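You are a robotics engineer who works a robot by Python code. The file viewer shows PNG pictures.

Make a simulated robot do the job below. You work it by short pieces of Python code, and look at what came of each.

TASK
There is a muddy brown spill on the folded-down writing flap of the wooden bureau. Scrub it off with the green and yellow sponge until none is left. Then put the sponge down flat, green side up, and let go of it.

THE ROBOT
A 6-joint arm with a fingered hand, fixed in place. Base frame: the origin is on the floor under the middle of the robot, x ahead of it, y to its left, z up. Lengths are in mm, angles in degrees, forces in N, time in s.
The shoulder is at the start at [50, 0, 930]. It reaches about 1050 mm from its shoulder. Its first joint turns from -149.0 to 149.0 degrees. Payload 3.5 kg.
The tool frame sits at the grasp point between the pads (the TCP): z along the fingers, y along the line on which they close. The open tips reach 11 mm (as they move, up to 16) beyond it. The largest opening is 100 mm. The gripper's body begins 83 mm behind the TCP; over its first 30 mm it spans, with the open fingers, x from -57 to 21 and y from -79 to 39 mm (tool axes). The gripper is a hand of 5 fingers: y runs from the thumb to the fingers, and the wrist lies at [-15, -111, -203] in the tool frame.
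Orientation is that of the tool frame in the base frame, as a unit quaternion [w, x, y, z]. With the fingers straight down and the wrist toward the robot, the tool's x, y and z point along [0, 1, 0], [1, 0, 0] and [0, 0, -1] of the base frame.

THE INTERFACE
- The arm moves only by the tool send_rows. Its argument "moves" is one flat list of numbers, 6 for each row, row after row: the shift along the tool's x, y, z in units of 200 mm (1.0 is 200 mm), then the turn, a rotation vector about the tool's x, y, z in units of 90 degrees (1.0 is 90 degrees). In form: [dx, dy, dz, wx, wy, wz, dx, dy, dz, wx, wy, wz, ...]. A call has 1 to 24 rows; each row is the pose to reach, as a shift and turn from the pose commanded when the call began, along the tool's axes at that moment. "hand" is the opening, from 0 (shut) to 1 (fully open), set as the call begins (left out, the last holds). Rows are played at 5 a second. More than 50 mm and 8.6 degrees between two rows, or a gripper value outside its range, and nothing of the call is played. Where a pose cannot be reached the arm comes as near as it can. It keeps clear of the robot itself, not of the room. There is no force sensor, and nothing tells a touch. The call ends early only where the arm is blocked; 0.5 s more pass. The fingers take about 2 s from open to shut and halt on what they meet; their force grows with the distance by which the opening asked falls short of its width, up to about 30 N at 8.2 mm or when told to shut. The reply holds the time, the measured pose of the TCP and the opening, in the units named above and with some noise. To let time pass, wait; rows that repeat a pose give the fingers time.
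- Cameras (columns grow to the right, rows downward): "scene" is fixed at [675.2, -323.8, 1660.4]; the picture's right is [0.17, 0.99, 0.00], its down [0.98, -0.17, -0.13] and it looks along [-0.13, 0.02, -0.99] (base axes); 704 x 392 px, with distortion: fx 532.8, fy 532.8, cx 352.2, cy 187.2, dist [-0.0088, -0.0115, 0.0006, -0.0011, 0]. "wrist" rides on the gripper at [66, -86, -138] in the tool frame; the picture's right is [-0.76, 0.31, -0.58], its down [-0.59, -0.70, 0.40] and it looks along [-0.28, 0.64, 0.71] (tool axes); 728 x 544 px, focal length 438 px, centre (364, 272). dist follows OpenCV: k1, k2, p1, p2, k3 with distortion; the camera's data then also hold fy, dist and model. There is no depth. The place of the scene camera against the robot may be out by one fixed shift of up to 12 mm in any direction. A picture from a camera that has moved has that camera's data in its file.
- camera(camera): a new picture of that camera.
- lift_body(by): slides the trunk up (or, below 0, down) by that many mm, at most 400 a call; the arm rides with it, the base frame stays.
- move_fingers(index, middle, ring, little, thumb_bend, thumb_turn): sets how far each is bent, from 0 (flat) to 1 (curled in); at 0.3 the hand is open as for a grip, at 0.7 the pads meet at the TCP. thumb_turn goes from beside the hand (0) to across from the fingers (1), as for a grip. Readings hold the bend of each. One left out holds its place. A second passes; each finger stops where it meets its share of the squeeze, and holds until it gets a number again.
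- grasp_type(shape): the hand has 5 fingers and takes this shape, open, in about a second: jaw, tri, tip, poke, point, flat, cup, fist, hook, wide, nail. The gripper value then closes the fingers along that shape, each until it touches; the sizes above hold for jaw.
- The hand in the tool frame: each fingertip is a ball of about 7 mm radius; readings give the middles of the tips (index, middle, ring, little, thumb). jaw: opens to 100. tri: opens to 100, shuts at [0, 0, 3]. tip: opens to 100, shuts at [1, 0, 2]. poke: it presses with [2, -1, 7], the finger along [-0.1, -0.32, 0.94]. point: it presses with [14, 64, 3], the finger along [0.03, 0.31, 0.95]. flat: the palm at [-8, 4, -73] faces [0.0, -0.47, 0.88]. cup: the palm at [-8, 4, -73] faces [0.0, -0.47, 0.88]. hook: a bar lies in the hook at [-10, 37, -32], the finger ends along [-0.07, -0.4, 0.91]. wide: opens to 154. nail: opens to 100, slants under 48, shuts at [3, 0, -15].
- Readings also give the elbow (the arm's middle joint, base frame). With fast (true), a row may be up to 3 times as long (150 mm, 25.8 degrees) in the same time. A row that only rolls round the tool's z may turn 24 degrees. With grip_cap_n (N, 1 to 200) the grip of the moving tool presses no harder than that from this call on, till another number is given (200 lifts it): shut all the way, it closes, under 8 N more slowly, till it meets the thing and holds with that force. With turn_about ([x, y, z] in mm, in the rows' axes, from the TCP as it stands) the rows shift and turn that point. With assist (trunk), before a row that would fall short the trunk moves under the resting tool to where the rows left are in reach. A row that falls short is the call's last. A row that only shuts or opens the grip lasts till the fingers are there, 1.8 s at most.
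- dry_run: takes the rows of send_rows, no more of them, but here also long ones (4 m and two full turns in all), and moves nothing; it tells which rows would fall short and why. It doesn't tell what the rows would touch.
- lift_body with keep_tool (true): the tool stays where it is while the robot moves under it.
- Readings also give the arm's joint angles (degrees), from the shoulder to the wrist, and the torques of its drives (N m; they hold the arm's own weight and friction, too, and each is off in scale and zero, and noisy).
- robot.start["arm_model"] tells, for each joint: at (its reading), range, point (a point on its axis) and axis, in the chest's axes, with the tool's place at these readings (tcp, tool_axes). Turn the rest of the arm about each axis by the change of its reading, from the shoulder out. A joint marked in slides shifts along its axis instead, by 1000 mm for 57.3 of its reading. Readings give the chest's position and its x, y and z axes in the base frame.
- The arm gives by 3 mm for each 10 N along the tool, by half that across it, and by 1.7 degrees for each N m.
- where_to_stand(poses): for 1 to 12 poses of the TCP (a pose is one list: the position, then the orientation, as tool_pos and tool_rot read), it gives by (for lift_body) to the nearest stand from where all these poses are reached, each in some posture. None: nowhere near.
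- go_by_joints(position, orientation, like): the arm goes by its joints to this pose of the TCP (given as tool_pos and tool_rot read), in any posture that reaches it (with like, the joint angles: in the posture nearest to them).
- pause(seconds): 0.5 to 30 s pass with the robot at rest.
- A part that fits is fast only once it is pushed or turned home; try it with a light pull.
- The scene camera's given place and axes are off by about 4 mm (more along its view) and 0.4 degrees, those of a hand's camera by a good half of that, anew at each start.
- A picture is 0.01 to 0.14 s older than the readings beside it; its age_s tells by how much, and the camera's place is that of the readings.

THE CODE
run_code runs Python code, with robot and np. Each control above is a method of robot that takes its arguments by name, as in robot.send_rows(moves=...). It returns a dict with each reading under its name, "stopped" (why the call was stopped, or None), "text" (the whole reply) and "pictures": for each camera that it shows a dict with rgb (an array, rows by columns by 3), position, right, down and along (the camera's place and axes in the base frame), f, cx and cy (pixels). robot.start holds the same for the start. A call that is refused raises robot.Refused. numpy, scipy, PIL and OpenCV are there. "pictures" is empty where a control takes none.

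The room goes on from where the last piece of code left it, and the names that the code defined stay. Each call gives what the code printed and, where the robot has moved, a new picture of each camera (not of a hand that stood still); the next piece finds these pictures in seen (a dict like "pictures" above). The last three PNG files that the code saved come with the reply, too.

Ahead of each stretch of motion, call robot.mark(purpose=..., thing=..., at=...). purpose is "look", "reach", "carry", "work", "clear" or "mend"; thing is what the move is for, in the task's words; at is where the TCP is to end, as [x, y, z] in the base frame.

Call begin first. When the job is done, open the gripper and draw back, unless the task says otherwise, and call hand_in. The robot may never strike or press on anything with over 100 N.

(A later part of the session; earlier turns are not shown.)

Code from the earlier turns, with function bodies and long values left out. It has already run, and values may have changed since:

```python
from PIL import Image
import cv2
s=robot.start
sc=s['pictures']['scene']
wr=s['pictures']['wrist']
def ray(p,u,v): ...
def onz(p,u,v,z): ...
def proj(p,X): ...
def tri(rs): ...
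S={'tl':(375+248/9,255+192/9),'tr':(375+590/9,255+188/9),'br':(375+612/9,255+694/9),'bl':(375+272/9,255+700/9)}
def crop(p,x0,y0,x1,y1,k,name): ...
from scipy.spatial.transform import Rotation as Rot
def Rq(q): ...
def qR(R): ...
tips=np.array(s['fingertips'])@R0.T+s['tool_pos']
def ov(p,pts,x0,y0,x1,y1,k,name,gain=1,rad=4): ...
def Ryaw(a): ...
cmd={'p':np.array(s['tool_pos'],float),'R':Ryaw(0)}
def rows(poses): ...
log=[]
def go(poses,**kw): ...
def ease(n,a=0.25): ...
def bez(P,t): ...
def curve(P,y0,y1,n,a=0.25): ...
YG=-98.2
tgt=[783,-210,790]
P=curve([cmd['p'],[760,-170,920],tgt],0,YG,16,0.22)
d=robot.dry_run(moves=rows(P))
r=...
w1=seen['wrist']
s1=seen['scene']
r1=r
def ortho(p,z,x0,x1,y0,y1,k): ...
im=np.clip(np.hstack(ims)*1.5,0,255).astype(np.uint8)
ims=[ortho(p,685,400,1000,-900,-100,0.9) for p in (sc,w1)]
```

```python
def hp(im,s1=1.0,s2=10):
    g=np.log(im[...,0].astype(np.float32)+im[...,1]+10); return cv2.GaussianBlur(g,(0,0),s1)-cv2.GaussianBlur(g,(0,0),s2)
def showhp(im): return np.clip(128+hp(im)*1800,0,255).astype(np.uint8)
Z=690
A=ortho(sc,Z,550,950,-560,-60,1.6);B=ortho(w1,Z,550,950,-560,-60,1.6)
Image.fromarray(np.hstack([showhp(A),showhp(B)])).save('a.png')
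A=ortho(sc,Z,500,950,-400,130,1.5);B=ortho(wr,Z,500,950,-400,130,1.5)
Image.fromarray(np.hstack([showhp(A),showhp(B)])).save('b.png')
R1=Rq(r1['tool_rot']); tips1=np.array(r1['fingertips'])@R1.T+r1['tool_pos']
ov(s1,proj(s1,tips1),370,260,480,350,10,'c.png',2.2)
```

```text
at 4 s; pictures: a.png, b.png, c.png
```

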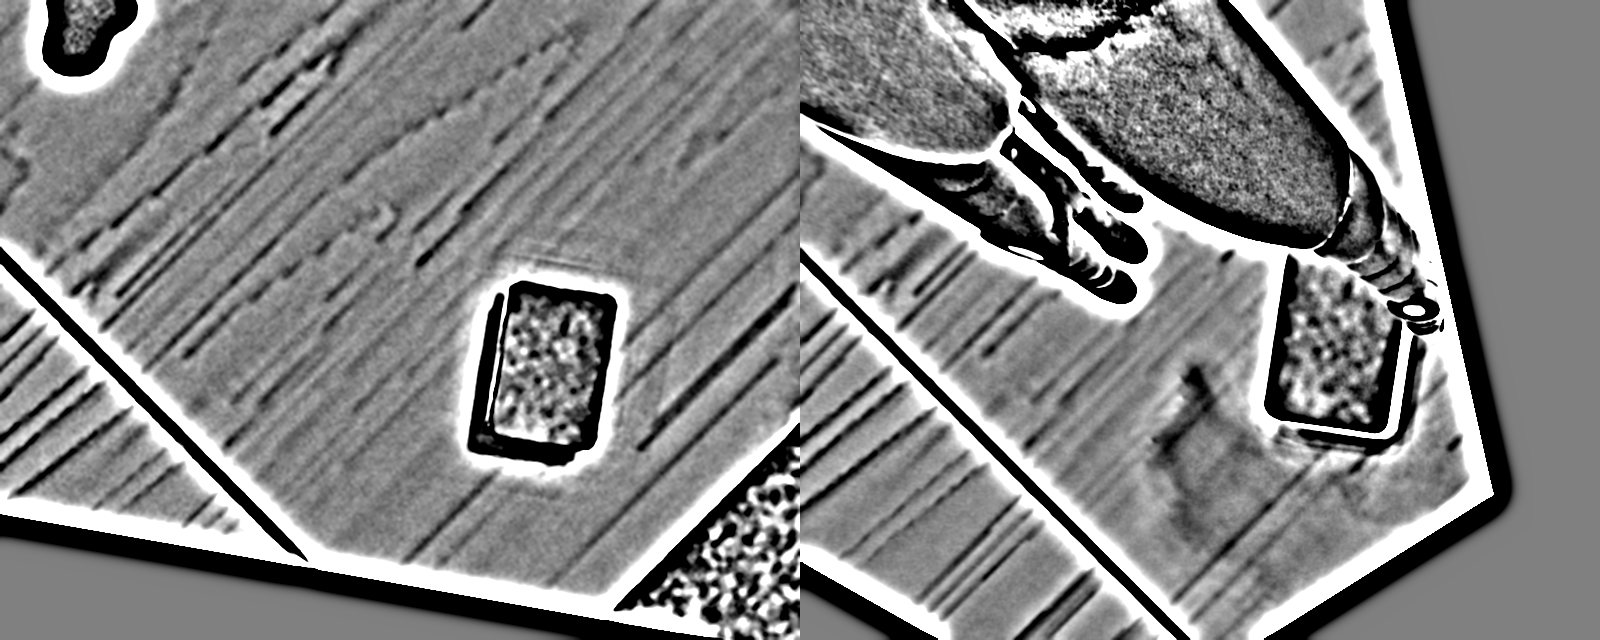

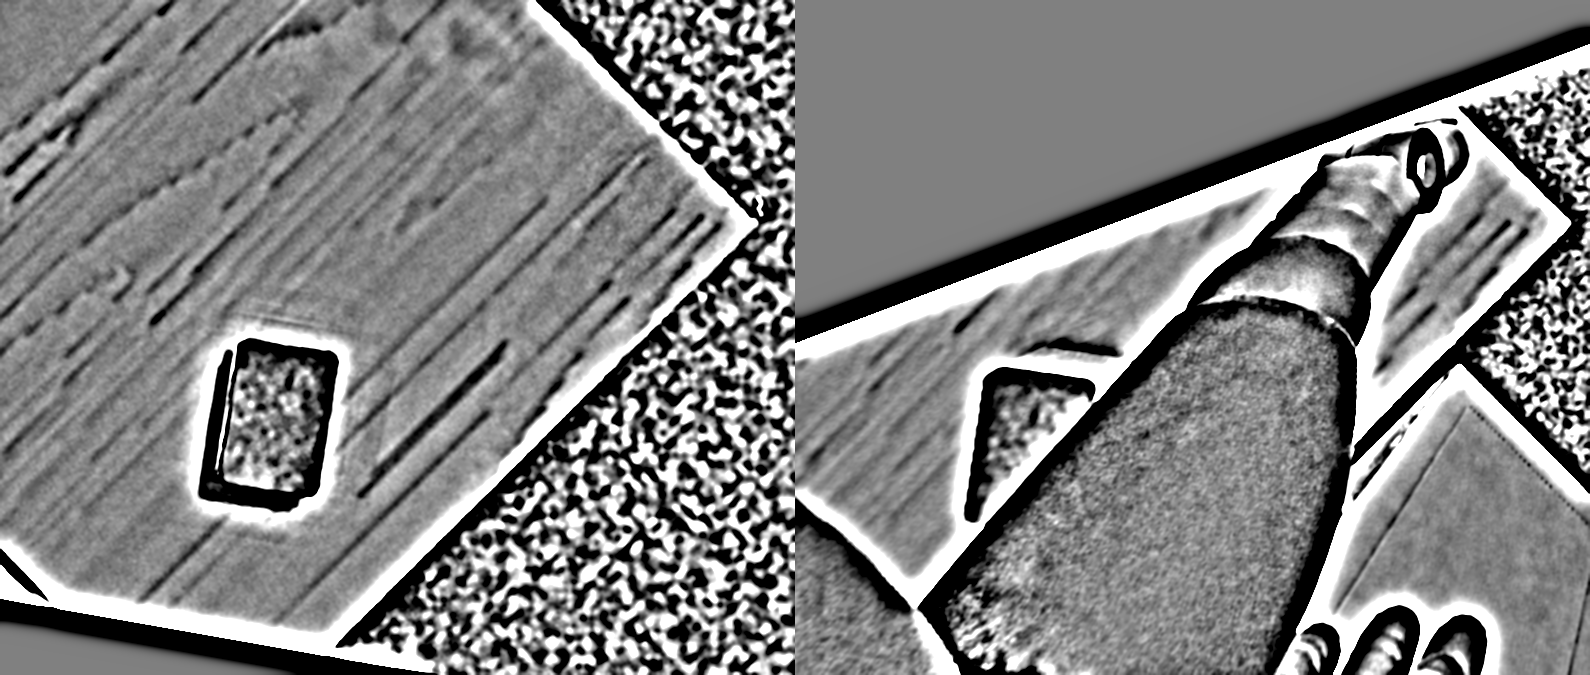

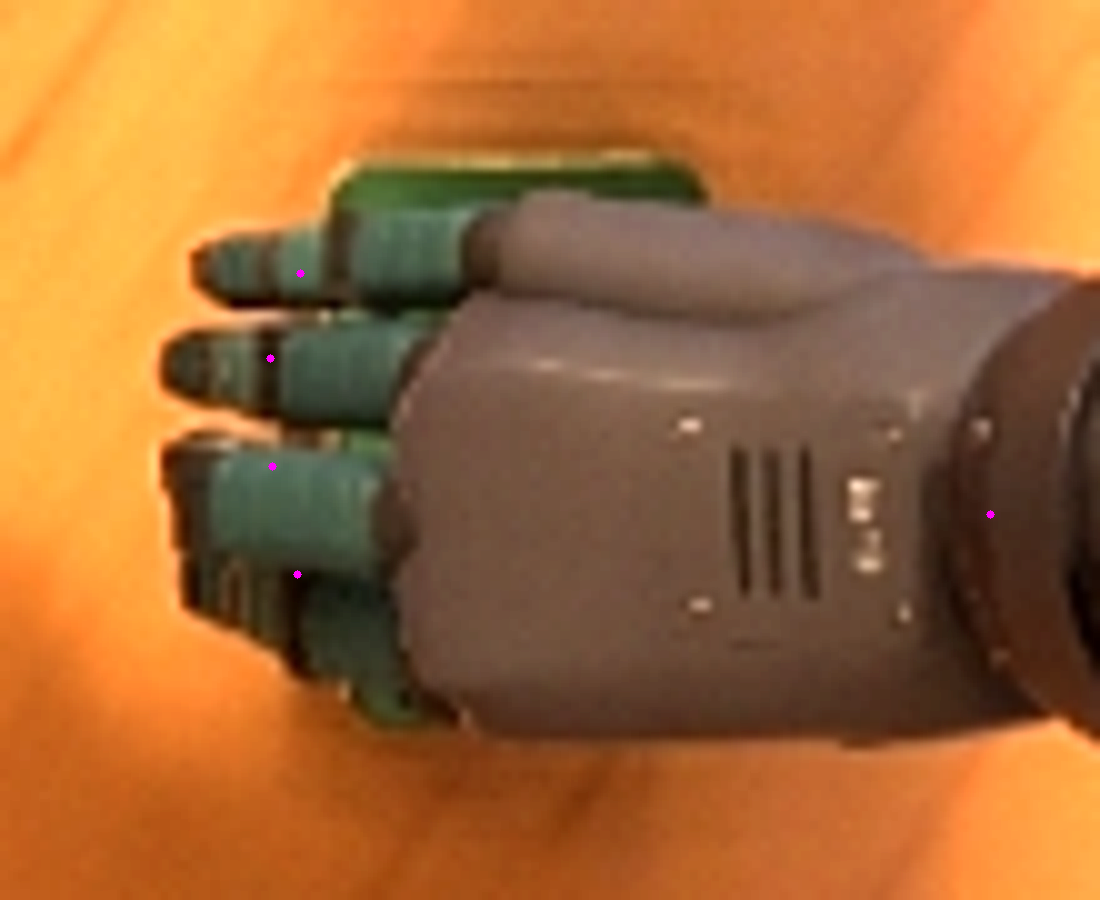

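```python
from scipy.optimize import least_squares
def oa(p,c,r): return proj(p,[550+r/1.6,-560+c/1.6,690])[0]
def ob(p,c,r): return proj(p,[500+r/1.5,-400+c/1.5,690])[0]
def oc(p,c,r): return proj(p,[690+r/3,-300+c/3,717])[0]
tab=[{'sc':oa(sc,420,265),'w1':oa(w1,425,258),'w0':ob(wr,163,331)},
 {'sc':oa(sc,188,354),'w1':oa(w1,188,353)},{'sc':oa(sc,119,295),'w1':oa(w1,118,292)},{'sc':oa(sc,228,445),'w1':oa(w1,229,445)},
 {'sc':oa(sc,641,448),'w1':oa(w1,650,448)},{'sc':oa(sc,75,291),'w1':oa(w1,73,289)},
 {'sc':ob(sc,674,211),'w0':ob(wr,687,215)},{'sc':ob(sc,703,217),'w0':ob(wr,716,222)},{'sc':ob(sc,628,299),'w0':ob(wr,640,303)},
 {'sc':(579.5,202.3),'w0':(235.6,404.4)},{'sc':(41,161),'w1':(575,130.5)}]
top=[{'sc':oc(sc,268,187),'w0':oc(wr,272,213),'w1':oc(w1,273,178)},{'sc':oc(sc,133,383),'w0':oc(wr,136,412),'w1':oc(w1,133,377)},
 {'sc':oc(sc,323,411),'w1':oc(w1,333,408)},{'sc':oc(sc,172,97),'w0':oc(wr,176,117)}]
known=[('w0',tips[0],(230+450/3-.5,180+208/3-.5),2),('w0',tips[1],(230+519/3-.5,180+274/3-.5),2),('w0',tips[2],(230+607/3-.5,180+322/3-.5),2),
 ('sc',tips[4],(630+250/7-.5,70+236/7-.5),1.5),('sc',tips[2],(630+258/7-.5,70+820/7-.5),2),('sc',tips1[2],(370+20.5-.5,260+36.5-.5),1.5),('sc',tips1[3],(370+23-.5,260+27-.5),1.5)]
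def adj(p,x,Rt=None):
    q=dict(p); M=np.stack([p['right'],p['down'],p['along']],1)
    M2=M@Rot.from_rotvec(np.radians(x[3:6])).as_matrix()
    q['right'],q['down'],q['along']=M2.T
    q['position']=p['position']+(M@x[:3] if 'dist' not in p else x[:3]); return q
def res(x):
    C={'sc':adj(sc,x[0:6]),'w0':adj(wr,x[6:12]),'w1':adj(w1,x[6:12])}
    C['w0']['position']=C['w0']['position']+x[14:17]; C['w1']['position']=C['w1']['position']+x[17:20]
    o=[x[0:3]/7,x[3:6]/.3,x[6:9]/1.5,x[9:12]/.2,x[14:20]/.7]; i=20
    for L,z in((tab,x[12]),(top,x[13])):
        for t in L:
            for k,uv in t.items(): o.append((proj(C[k],[x[i],x[i+1],z])[0]-uv)/(0.7 if k=='sc' else 1.3))
            i+=2
    for k,X,uv,sg in known: o.append((proj(C[k],X)[0]-uv)/sg)
    return np.concatenate(o)
x0=np.r_[np.zeros(12),690,720,np.zeros(6),np.concatenate([onz(sc,*t['sc'],700)[:2] for t in tab+top])]
f=least_squares(res,x0); x=f.x; sd=np.sqrt(np.diag(np.linalg.inv(f.jac.T@f.jac)))
np.set_printoptions(precision=2,suppress=True)
print(x[:20],sd[:20],np.sqrt(np.mean(f.fun**2)),np.abs(f.fun).max()); print(x[20:].reshape(-1,2))
XS,XW,ZT,ZS=x[0:6],x[6:12],x[12],x[13]
scA=adj(sc,XS); w1A=adj(w1,XW); w0A=adj(wr,XW)
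C=np.array([onz(scA,S[k][0]-.5,S[k][1]-.5,ZS) for k in S]); print(C,C.mean(0),'spill',onz(scA,244,214,ZT))
ims=[ortho(p,ZS,690,870,-300,-120,3) for p in (scA,w0A,w1A)]
Image.fromarray(np.clip(np.hstack(ims)*1.5,0,255).astype(np.uint8)).save('a.png')
ims=[ortho(p,ZT,690,870,-300,-120,3) for p in (scA,w0A,w1A)]
Image.fromarray(np.clip(np.hstack(ims)*1.5,0,255).astype(np.uint8)).save('b.png')
```

```text
[  3.23   7.26   3.79   0.2    0.07  -0.04  -0.07   1.46  -1.02  -0.14
   0.08   0.02 695.09 725.73   0.12  -0.17   0.23   0.12   0.48  -0.21] [3.49 3.65 2.73 0.21 0.22 0.15 0.79 0.84 1.05 0.12 0.13 0.15 1.68 1.76
 0.64 0.63 0.64 0.66 0.65 0.66] 0.3919553054934409 1.0372876997760503
[[ 714.76 -287.98]
 [ 771.41 -433.09]
 [ 734.3  -476.03]
 [ 827.89 -408.06]
 [ 830.11 -150.73]
 [ 732.09 -503.55]
 [ 640.08   58.14]
 [ 644.42   77.38]
 [ 698.51   27.21]
 [ 649.07  113.23]
 [ 402.86 -852.19]
 [ 753.1  -202.98]
 [ 817.08 -247.59]
 [ 826.83 -184.16]
 [ 722.12 -234.06]]
[[ 722.13 -234.89  725.73]
 [ 732.77 -169.57  725.73]
 [ 827.03 -183.74  725.73]
 [ 816.91 -247.88  725.73]] [ 774.71 -209.02  725.73] spill [ 564.74 -495.59  695.09]
at 4 s; pictures: a.png, b.png
```

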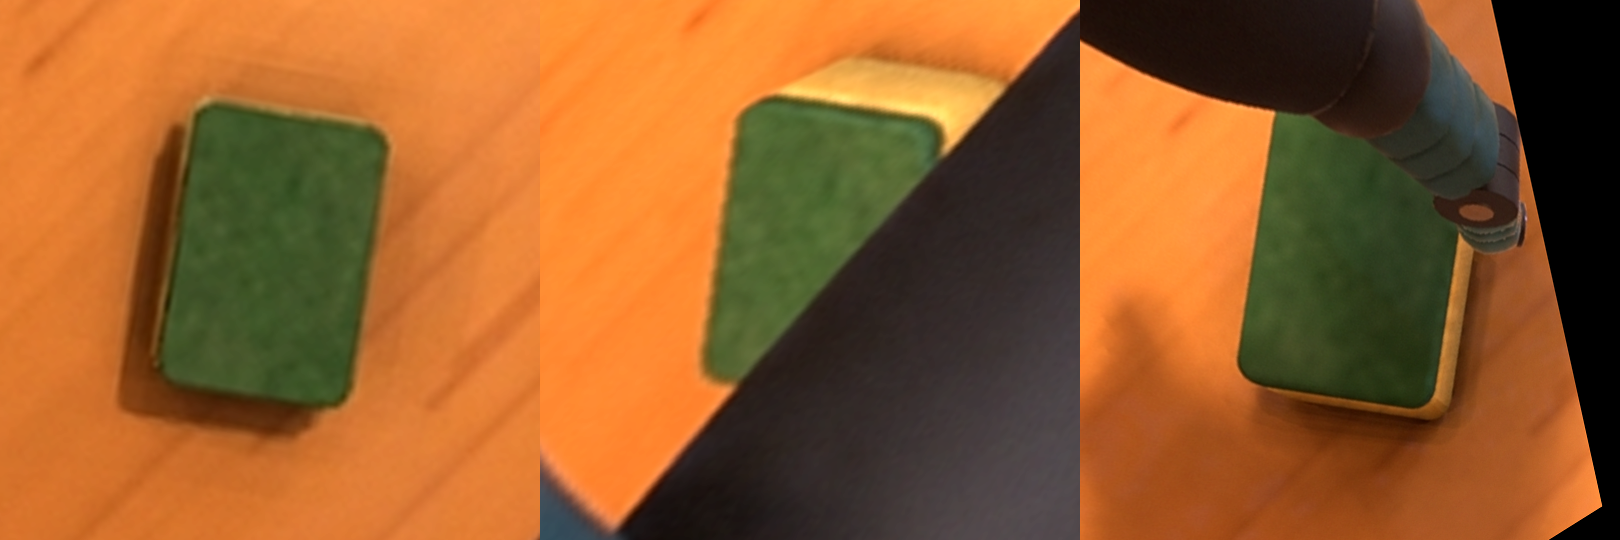

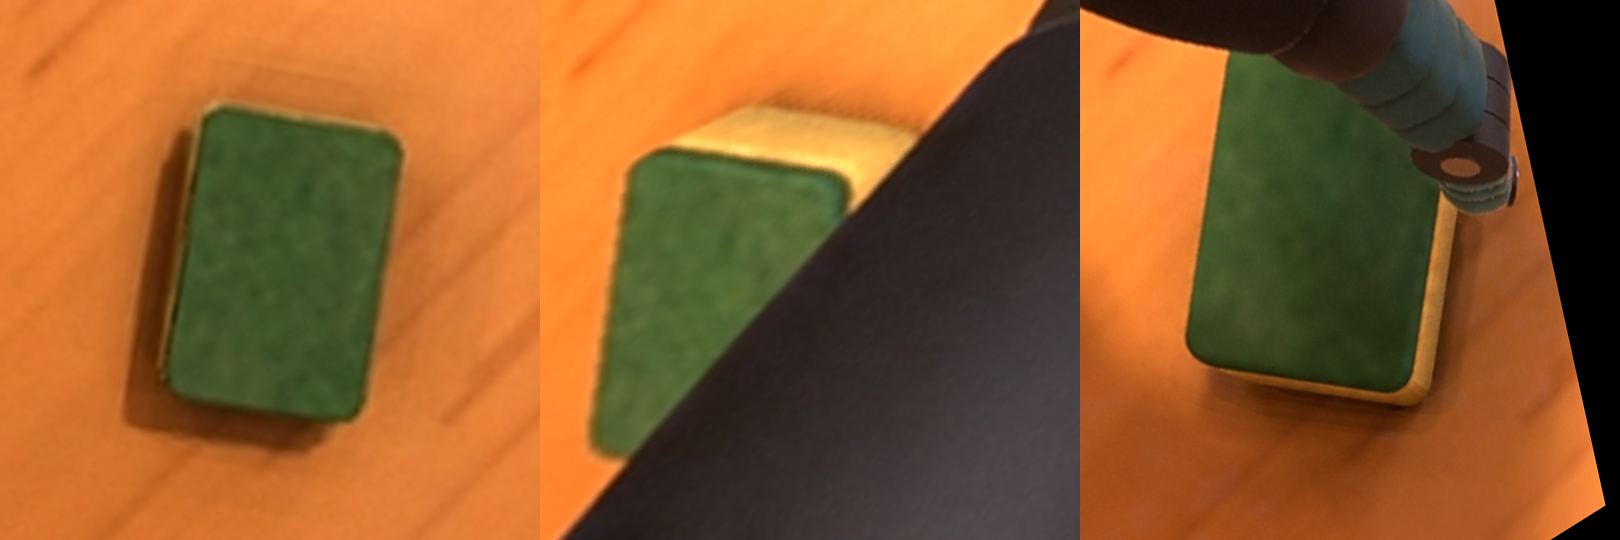

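```python
g=[780.5,-209.0,720.0]
robot.mark(purpose='reach',thing='green and yellow sponge',at=g)
r=go(curve([cmd['p'],g],YG,YG,5,0.35),hand=0.88)
print(r['fingertips'])
r=go([(cmd['p'],cmd['R'])],hand=0.0)
print(r['fingertips'],r['bend']); print(r['text'])
```

```text
stopped None t 5.0 pos [780.9, -210.0, 717.8] cmd [ 780.5 -209.   720. ] rot err [-0.11  0.01  0.29] open 82.3
  q [7.6, 89.3, 0.0, 14.8, -37.1, -89.6, 90.7] tau [-0.15, 25.12, -0.16, 0.41, -0.96, 0.1, 0.07] chest [0.3, 0.6, 930.9]
[[6.4, 50.3, 0.9], [-10.6, 50.5, 4.4], [-27.0, 50.8, 1.8], [-42.8, 50.2, -19.5], [-0.2, -51.6, 3.0]]
stopped None t 6.3 pos [780.9, -210.0, 718.3] cmd [ 780.5 -209.   720. ] rot err [-0.11  0.01  0.29] open 58.2
  q [7.6, 89.3, 0.0, 14.8, -37.1, -89.7, 90.7] tau [-0.24, 24.26, -0.08, 0.5, -0.98, 0.06, 0.08] chest [0.2, 0.6, 930.9]
[[6.1, 30.7, 4.0], [-10.5, 32.9, 3.3], [-26.7, 37.0, 0.7], [-42.9, 45.7, -16.8], [-0.6, -42.1, 3.7]] [0.52, 0.48, 0.46, 0.39, 0.43, 0.99]
time: 6.3
tool_pos: [780.9, -210.0, 718.3]
tool_rot: [0.001, 0.998, -0.069, 0.0]
opening: 58.2
shape: jaw
bend: [0.52, 0.48, 0.46, 0.39, 0.43, 0.99]
fingertips: [[6.1, 30.7, 4.0], [-10.5, 32.9, 3.3], [-26.7, 37.0, 0.7], [-42.9, 45.7, -16.8], [-0.6, -42.1, 3.7]]
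joint angles: [7.6, 89.3, 0.0, 14.8, -37.1, -89.7, 90.7]
joint torques: [-0.24, 24.26, -0.08, 0.5, -0.98, 0.06, 0.08]
elbow: [682.1, -83.6, 919.6]
joints allow a turn about the tool's z of: [40.0, -190.0]
trunk travel left (down, up): [-425.0, 285.0]
chest position: [0.2, 0.6, 930.9]
chest axes: [[1.0, 0.0, 0.0003], [0.0, 1.0, -0.0004], [-0.0003, 0.0004, 1.0]]
at 6 s; pictures: scene, wrist
```

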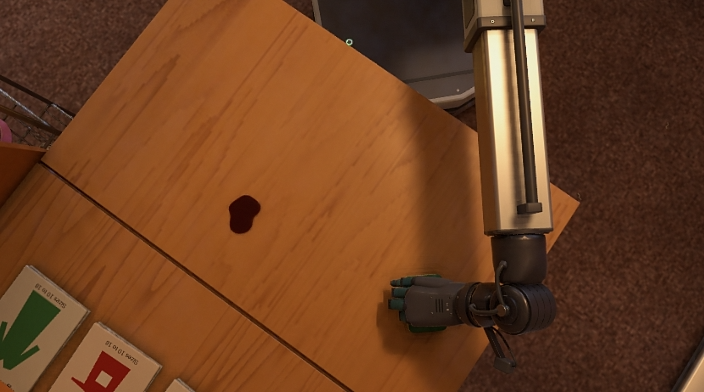

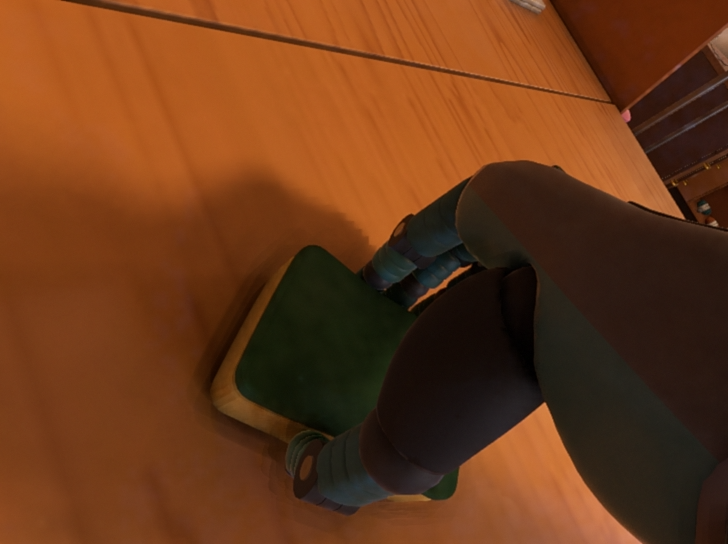

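```python
w2=adj(seen['wrist'],XW); s2=adj(seen['scene'],XS); r2=r
ims=[ortho(p,ZS,690,870,-300,-120,3) for p in (s2,w2,w1A)]
Image.fromarray(np.clip(np.hstack(ims)*2.0,0,255).astype(np.uint8)).save('a.png')
ov(w2,[],190,220,490,530,4,'b.png',2.2)
ims=[ortho(p,ZT,690,870,-300,-120,3) for p in (s2,w2,w1A)]
Image.fromarray(np.clip(np.hstack(ims)*2.0,0,255).astype(np.uint8)).save('c.png')
```

```text
at 6 s; pictures: a.png, b.png, c.png
```

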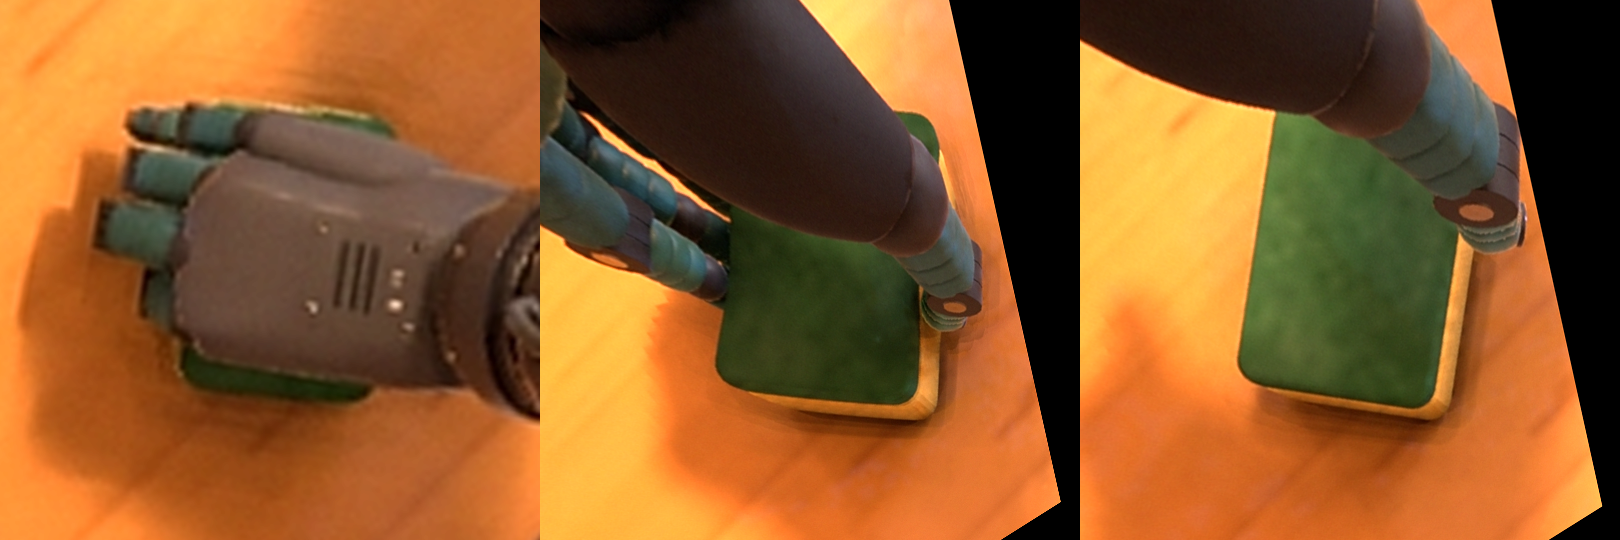

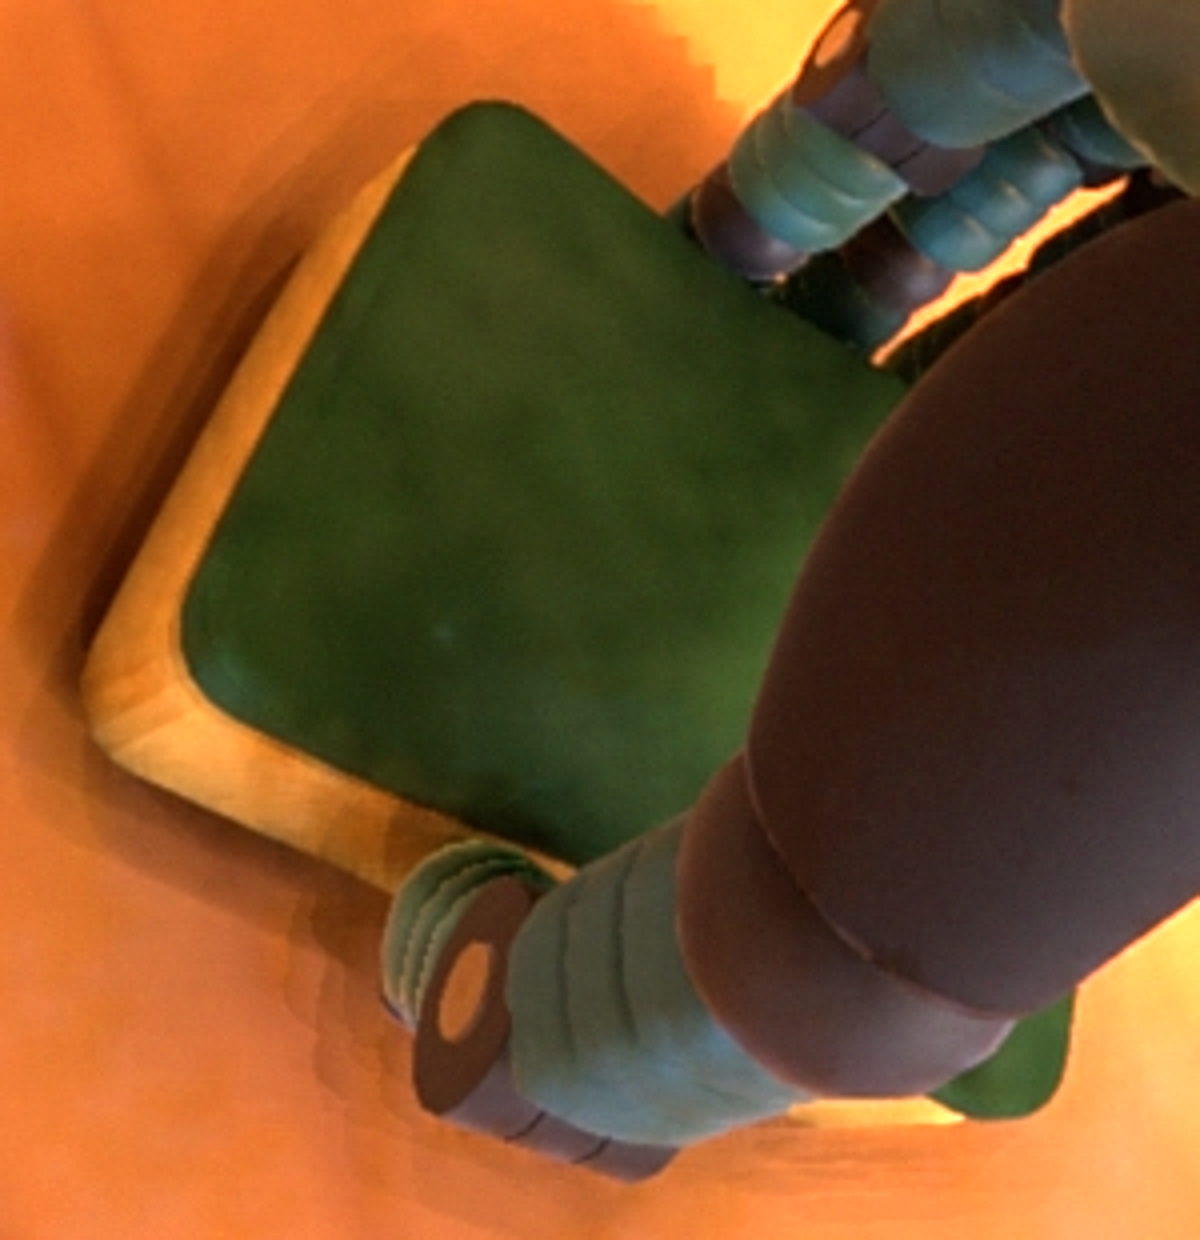

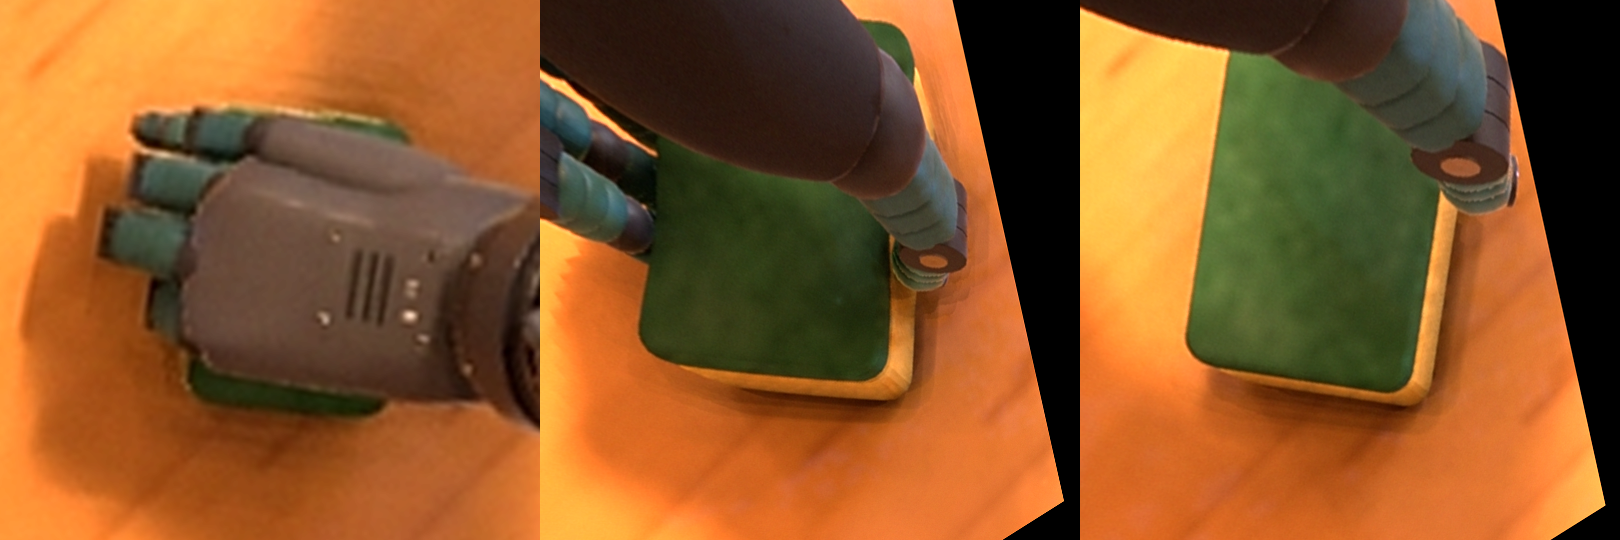

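```python
def spillpts(p,thr=70):
    im=p['rgb'].astype(int); m=(im[...,0]<thr+25)&(im[...,1]<40); mm=np.zeros_like(m); mm[185:245,220:270]=m[185:245,220:270]
    v,u=np.nonzero(mm); return np.array([onz(p,a,b,ZT) for a,b in zip(u,v)])
SP=spillpts(scA); RG=Ryaw(YG); L=SP@RG
mid=RG@((L.min(0)+L.max(0))/2); print('spill mid',mid,'size in tool axes',L.max(0)-L.min(0))
off=np.array([-7.1,-4.5,0])   # sponge middle in the tool frame
def tcp(a,b,z): # sponge middle at a,b (tool x,y) from the spill's middle
    p=mid+RG@(np.array([a,b,0])-off); p[2]=z; return p
t=tcp(0,-50,732); print(t)
p0=cmd['p'].copy()
P=curve([p0,p0+[0,0,60],t+[20,30,45],t],YG,YG,13,0.3)
d=robot.dry_run(moves=rows(P)); print(d['text'])
if 'every row' in d['text']:
    robot.mark(purpose='carry',thing='green and yellow sponge',at=[float(v) for v in t])
    r=go(P); print(r['fingertips'])
```

```text
spill mid [ 564.5  -495.52  695.09] size in tool axes [69.27 54.76  0.  ]
[ 578.02 -451.5   732.  ]
every row is in reach
fingertips at the last pose, as now bent (base frame): [[581.0, -484.0, 728.0], [563.0, -486.0, 728.0], [547.0, -486.0, 731.0], [530.0, -493.0, 749.0], [585.0, -412.0, 729.0]]
stopped None t 9.6 pos [578.1, -454.4, 731.8] cmd [ 578.02 -451.5   732.  ] rot err [-0.11  0.01  0.29] open 0.1
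  q [32.8, 90.4, 0.0, 8.6, -34.4, -75.7, 69.5] tau [-0.79, 21.06, -0.27, 0.84, -0.91, 0.44, 0.13] chest [-0.2, 0.1, 930.9]
[[6.3, 2.9, 0.8], [-11.1, -0.9, 3.8], [-28.6, 1.3, 1.0], [-42.8, 1.9, -12.1], [9.5, -24.6, 3.2]]
at 10 s; pictures: scene, wrist
```

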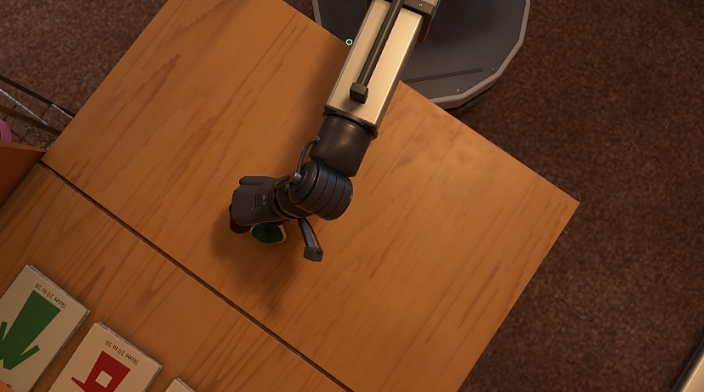

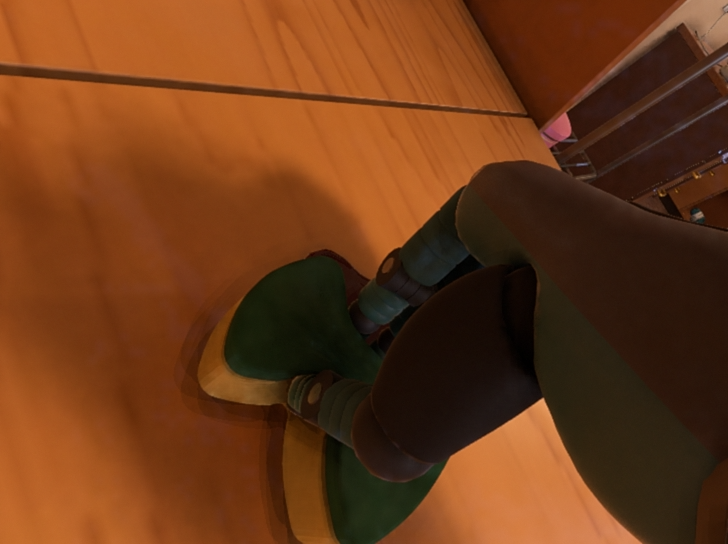

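```python
w3=adj(seen['wrist'],XW); s3=adj(seen['scene'],XS); r3=r
print(r['text'])
ov(w3,[],170,220,490,544,3,'a.png',2.2)
ov(s3,[],200,150,340,280,7,'b.png',2.0)
```

```text
time: 9.6
tool_pos: [578.1, -454.4, 731.8]
tool_rot: [0.001, 0.998, -0.069, 0.0]
opening: 0.1
shape: jaw
bend: [0.72, 0.72, 0.71, 0.73, 0.56, 0.96]
fingertips: [[6.3, 2.9, 0.8], [-11.1, -0.9, 3.8], [-28.6, 1.3, 1.0], [-42.8, 1.9, -12.1], [9.5, -24.6, 3.2]]
joint angles: [32.8, 90.4, 0.0, 8.6, -34.4, -75.7, 69.5]
joint torques: [-0.79, 21.06, -0.27, 0.84, -0.91, 0.44, 0.13]
elbow: [495.8, -286.3, 934.5]
joints allow a turn about the tool's z of: [70.0, -180.0]
trunk travel left (down, up): [-425.0, 285.0]
chest position: [-0.2, 0.1, 930.9]
chest axes: [[1.0, 0.0, 0.0007], [0.0, 1.0, 0.0002], [-0.0007, -0.0002, 1.0]]
at 10 s; pictures: a.png, b.png
```

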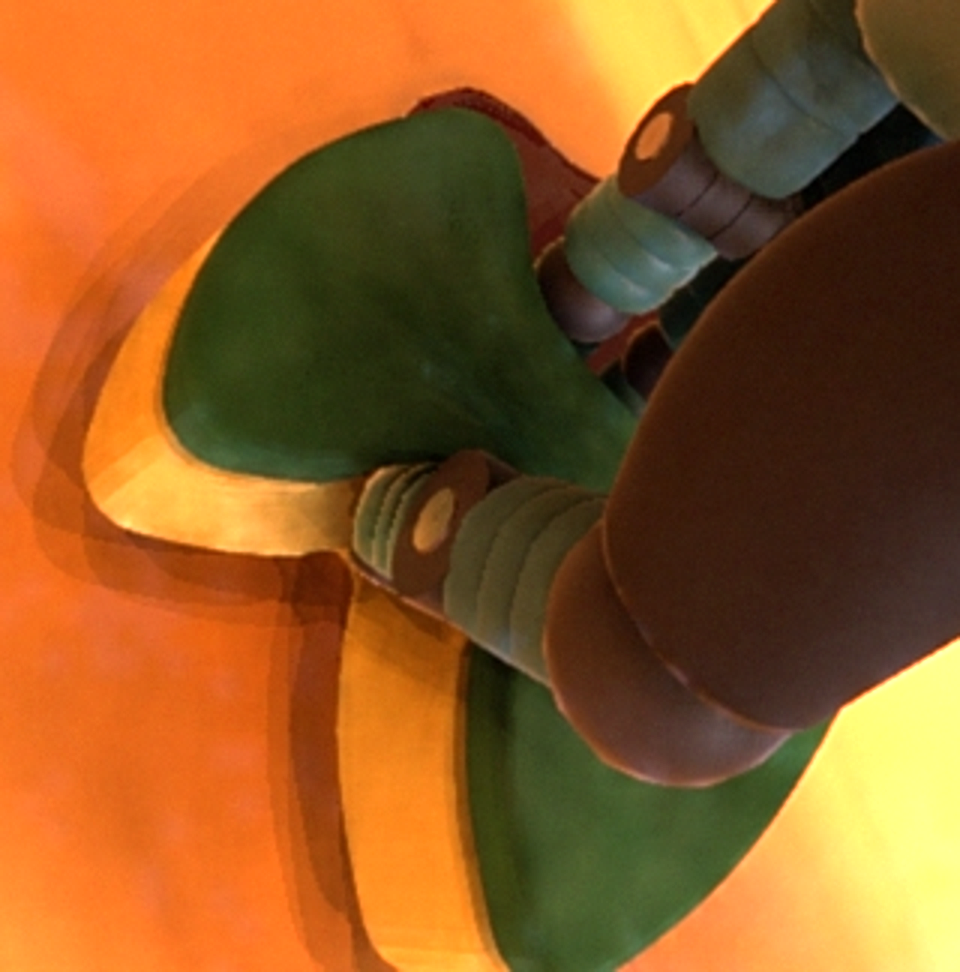

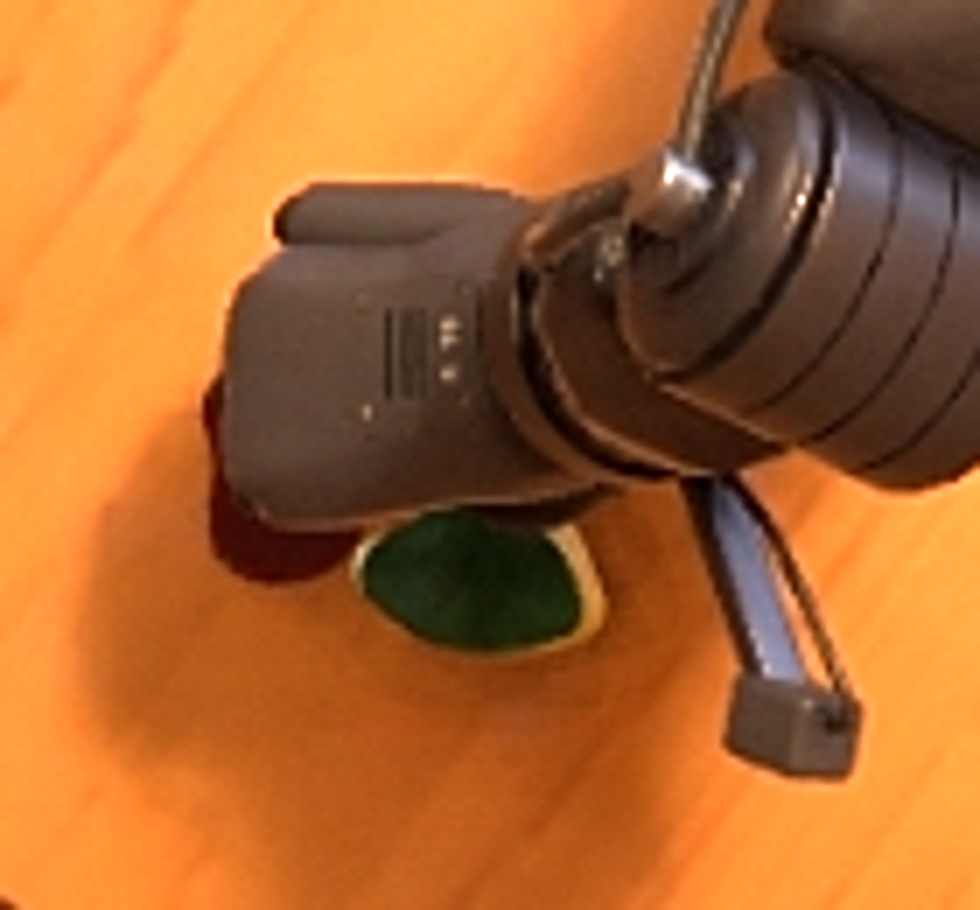

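```python
t=cmd['p'].copy(); t[2]=719
robot.mark(purpose='mend',thing='green and yellow sponge',at=[float(v) for v in t])
r=go(curve([cmd['p'],t],YG,YG,4,0.35),hand=0.42); print(r['fingertips'],r['bend'])
```

```text
stopped None t 10.8 pos [578.4, -453.2, 720.1] cmd [ 578.02 -451.5   719.  ] rot err [-0.11  0.01  0.29] open 49.8
  q [32.8, 89.2, 0.0, 8.6, -34.6, -74.6, 70.1] tau [-0.25, 21.76, -0.23, 0.24, -0.8, 0.37, 0.05] chest [-0.2, 0.1, 930.9]
[[5.3, 32.5, 3.2], [-10.1, 33.6, 2.3], [-26.8, 31.4, -0.3], [-42.3, 30.4, -11.5], [-0.1, -28.4, 2.3]] [0.51, 0.5, 0.51, 0.53, 0.53, 1.0]
at 11 s; pictures: scene, wrist
```

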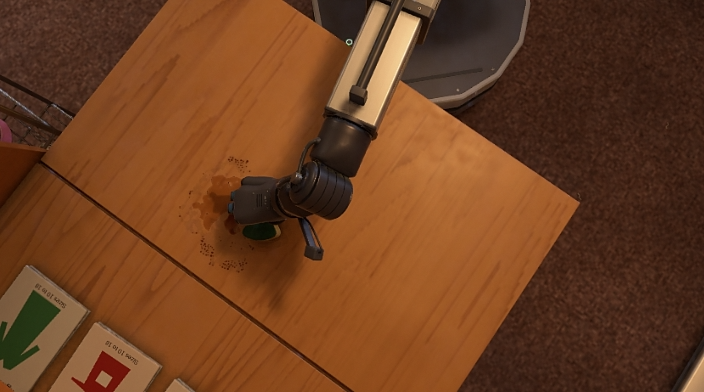

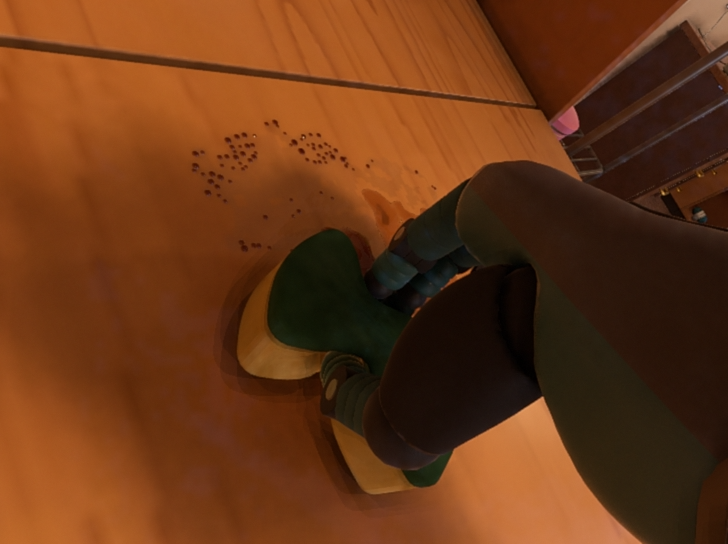

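```python
r4=r
c=robot.camera(camera='wrist'); w4=adj(c['pictures']['wrist'],XW); print({k:v for k,v in c.items() if k not in('pictures','text')})
c=robot.camera(camera='scene'); s4=adj(c['pictures']['scene'],XS)
ov(w4,[],160,90,490,520,3,'a.png',1.8)
ov(s4,[],150,120,340,300,6,'b.png',1.5)
ims=[ortho(p,ZT,420,740,-680,-340,2.3) for p in (s4,w4)]
Image.fromarray(np.clip(np.hstack(ims)*1.5,0,255).astype(np.uint8)).save('c.png')
```

```text
{'stopped': None, 'taken': ''}
at 15 s; pictures: a.png, b.png, c.png
```

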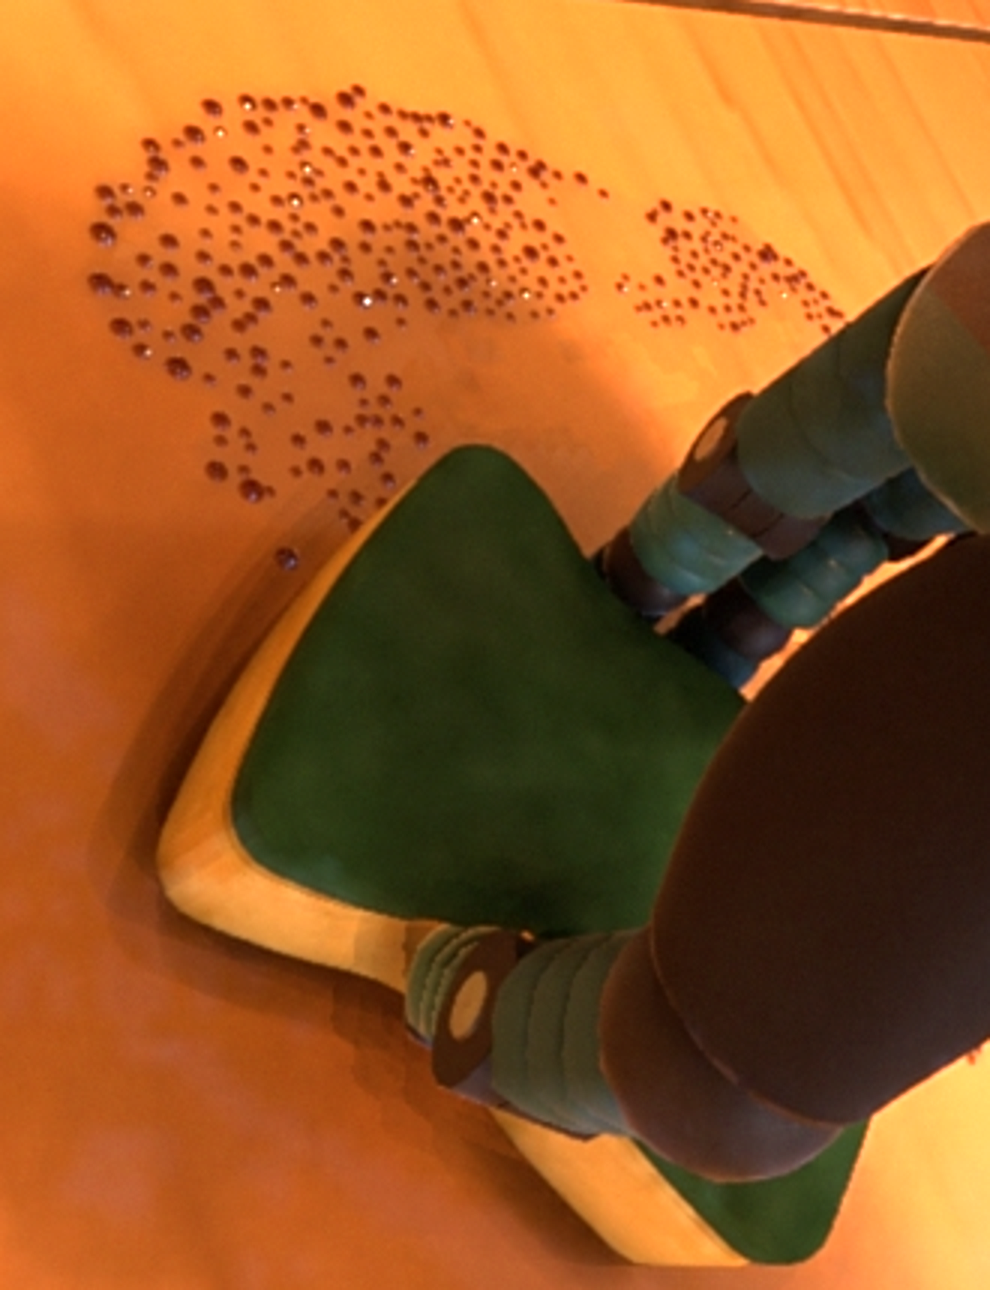

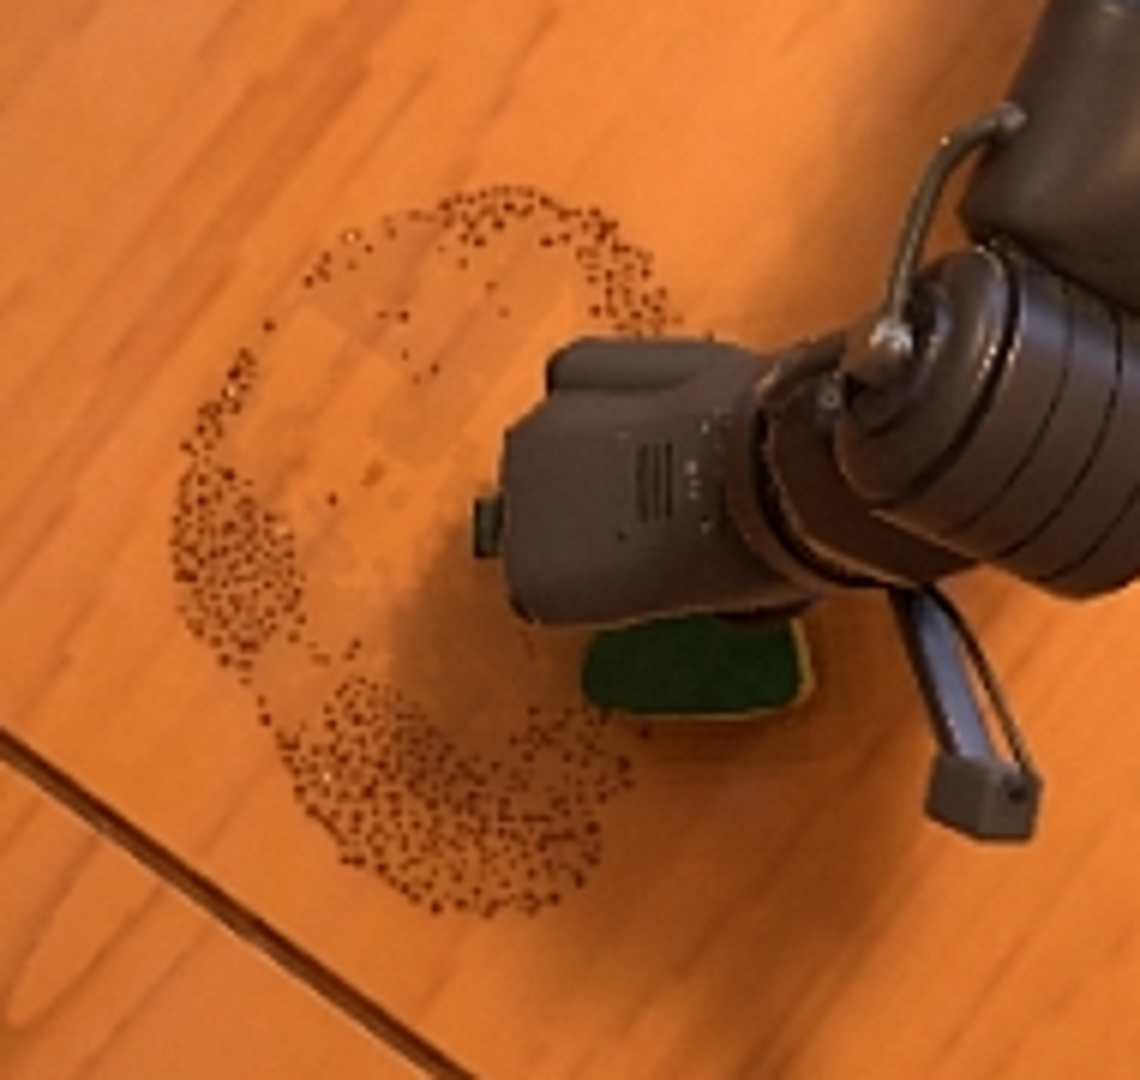

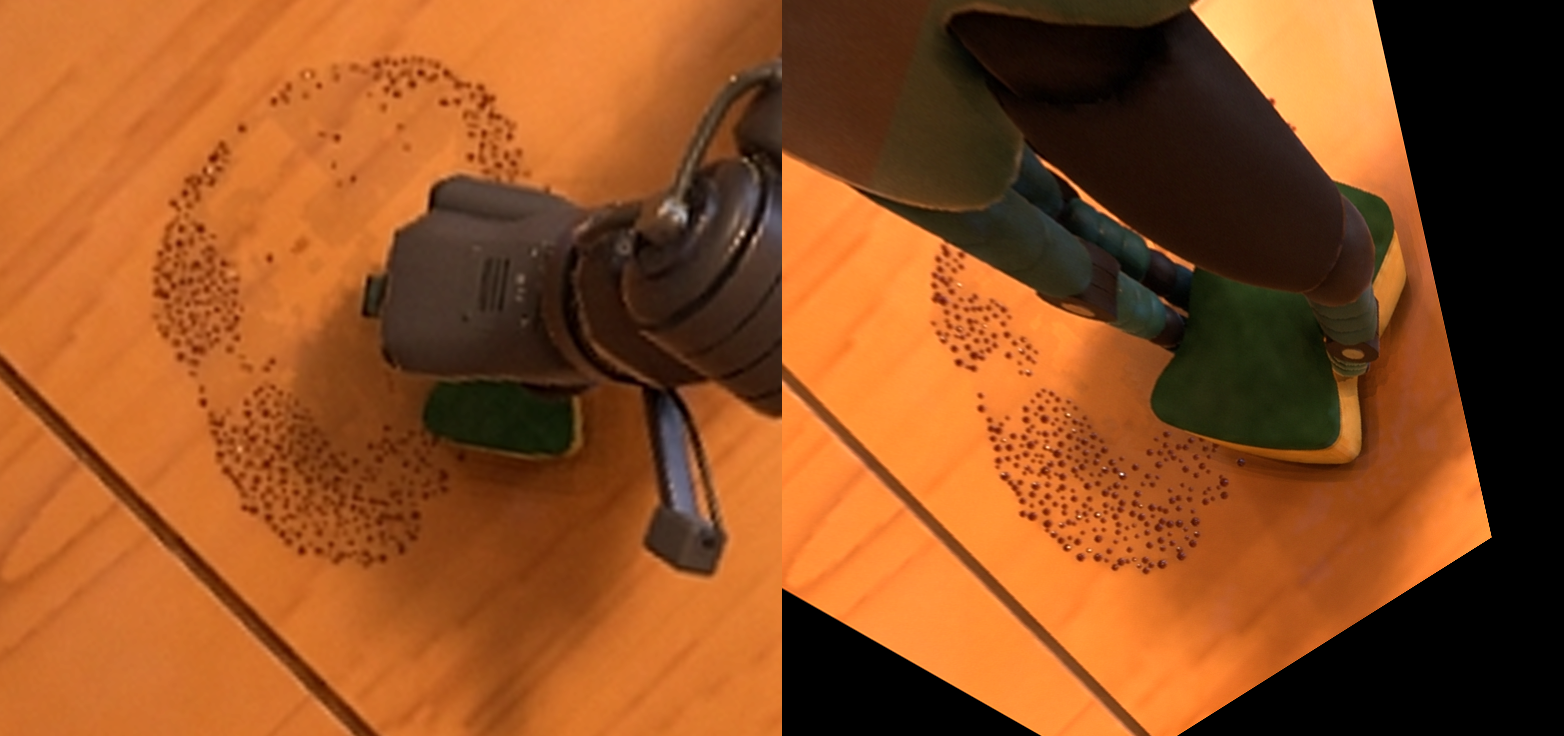

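```python
c=robot.camera(camera='wrist'); w5=adj(c['pictures']['wrist'],XW)
c=robot.camera(camera='scene'); s5=adj(c['pictures']['scene'],XS)
ims=[ortho(p,ZT,420,740,-680,-340,2.3) for p in (s5,w5)]
Image.fromarray(np.clip(np.hstack(ims)*1.5,0,255).astype(np.uint8)).save('a.png')
ims=[ortho(p,ZS,500,660,-530,-370,4) for p in (s5,w5)]
Image.fromarray(np.clip(np.hstack(ims)*2,0,255).astype(np.uint8)).save('b.png')
def ratio(p,ref=sc):
    a=p['rgb'].astype(np.float32); b=ref['rgb'].astype(np.float32)
    return (a[...,0]+a[...,1]+5)/(b[...,0]+b[...,1]+5)
q=ratio(s5); print(np.median(q))
Image.fromarray(np.clip(128+(q/np.median(q)-1)*500,0,255).astype(np.uint8)).resize((1408,784),Image.BICUBIC).save('c.png')
```

```text
1.0
at 15 s; pictures: a.png, b.png, c.png
```

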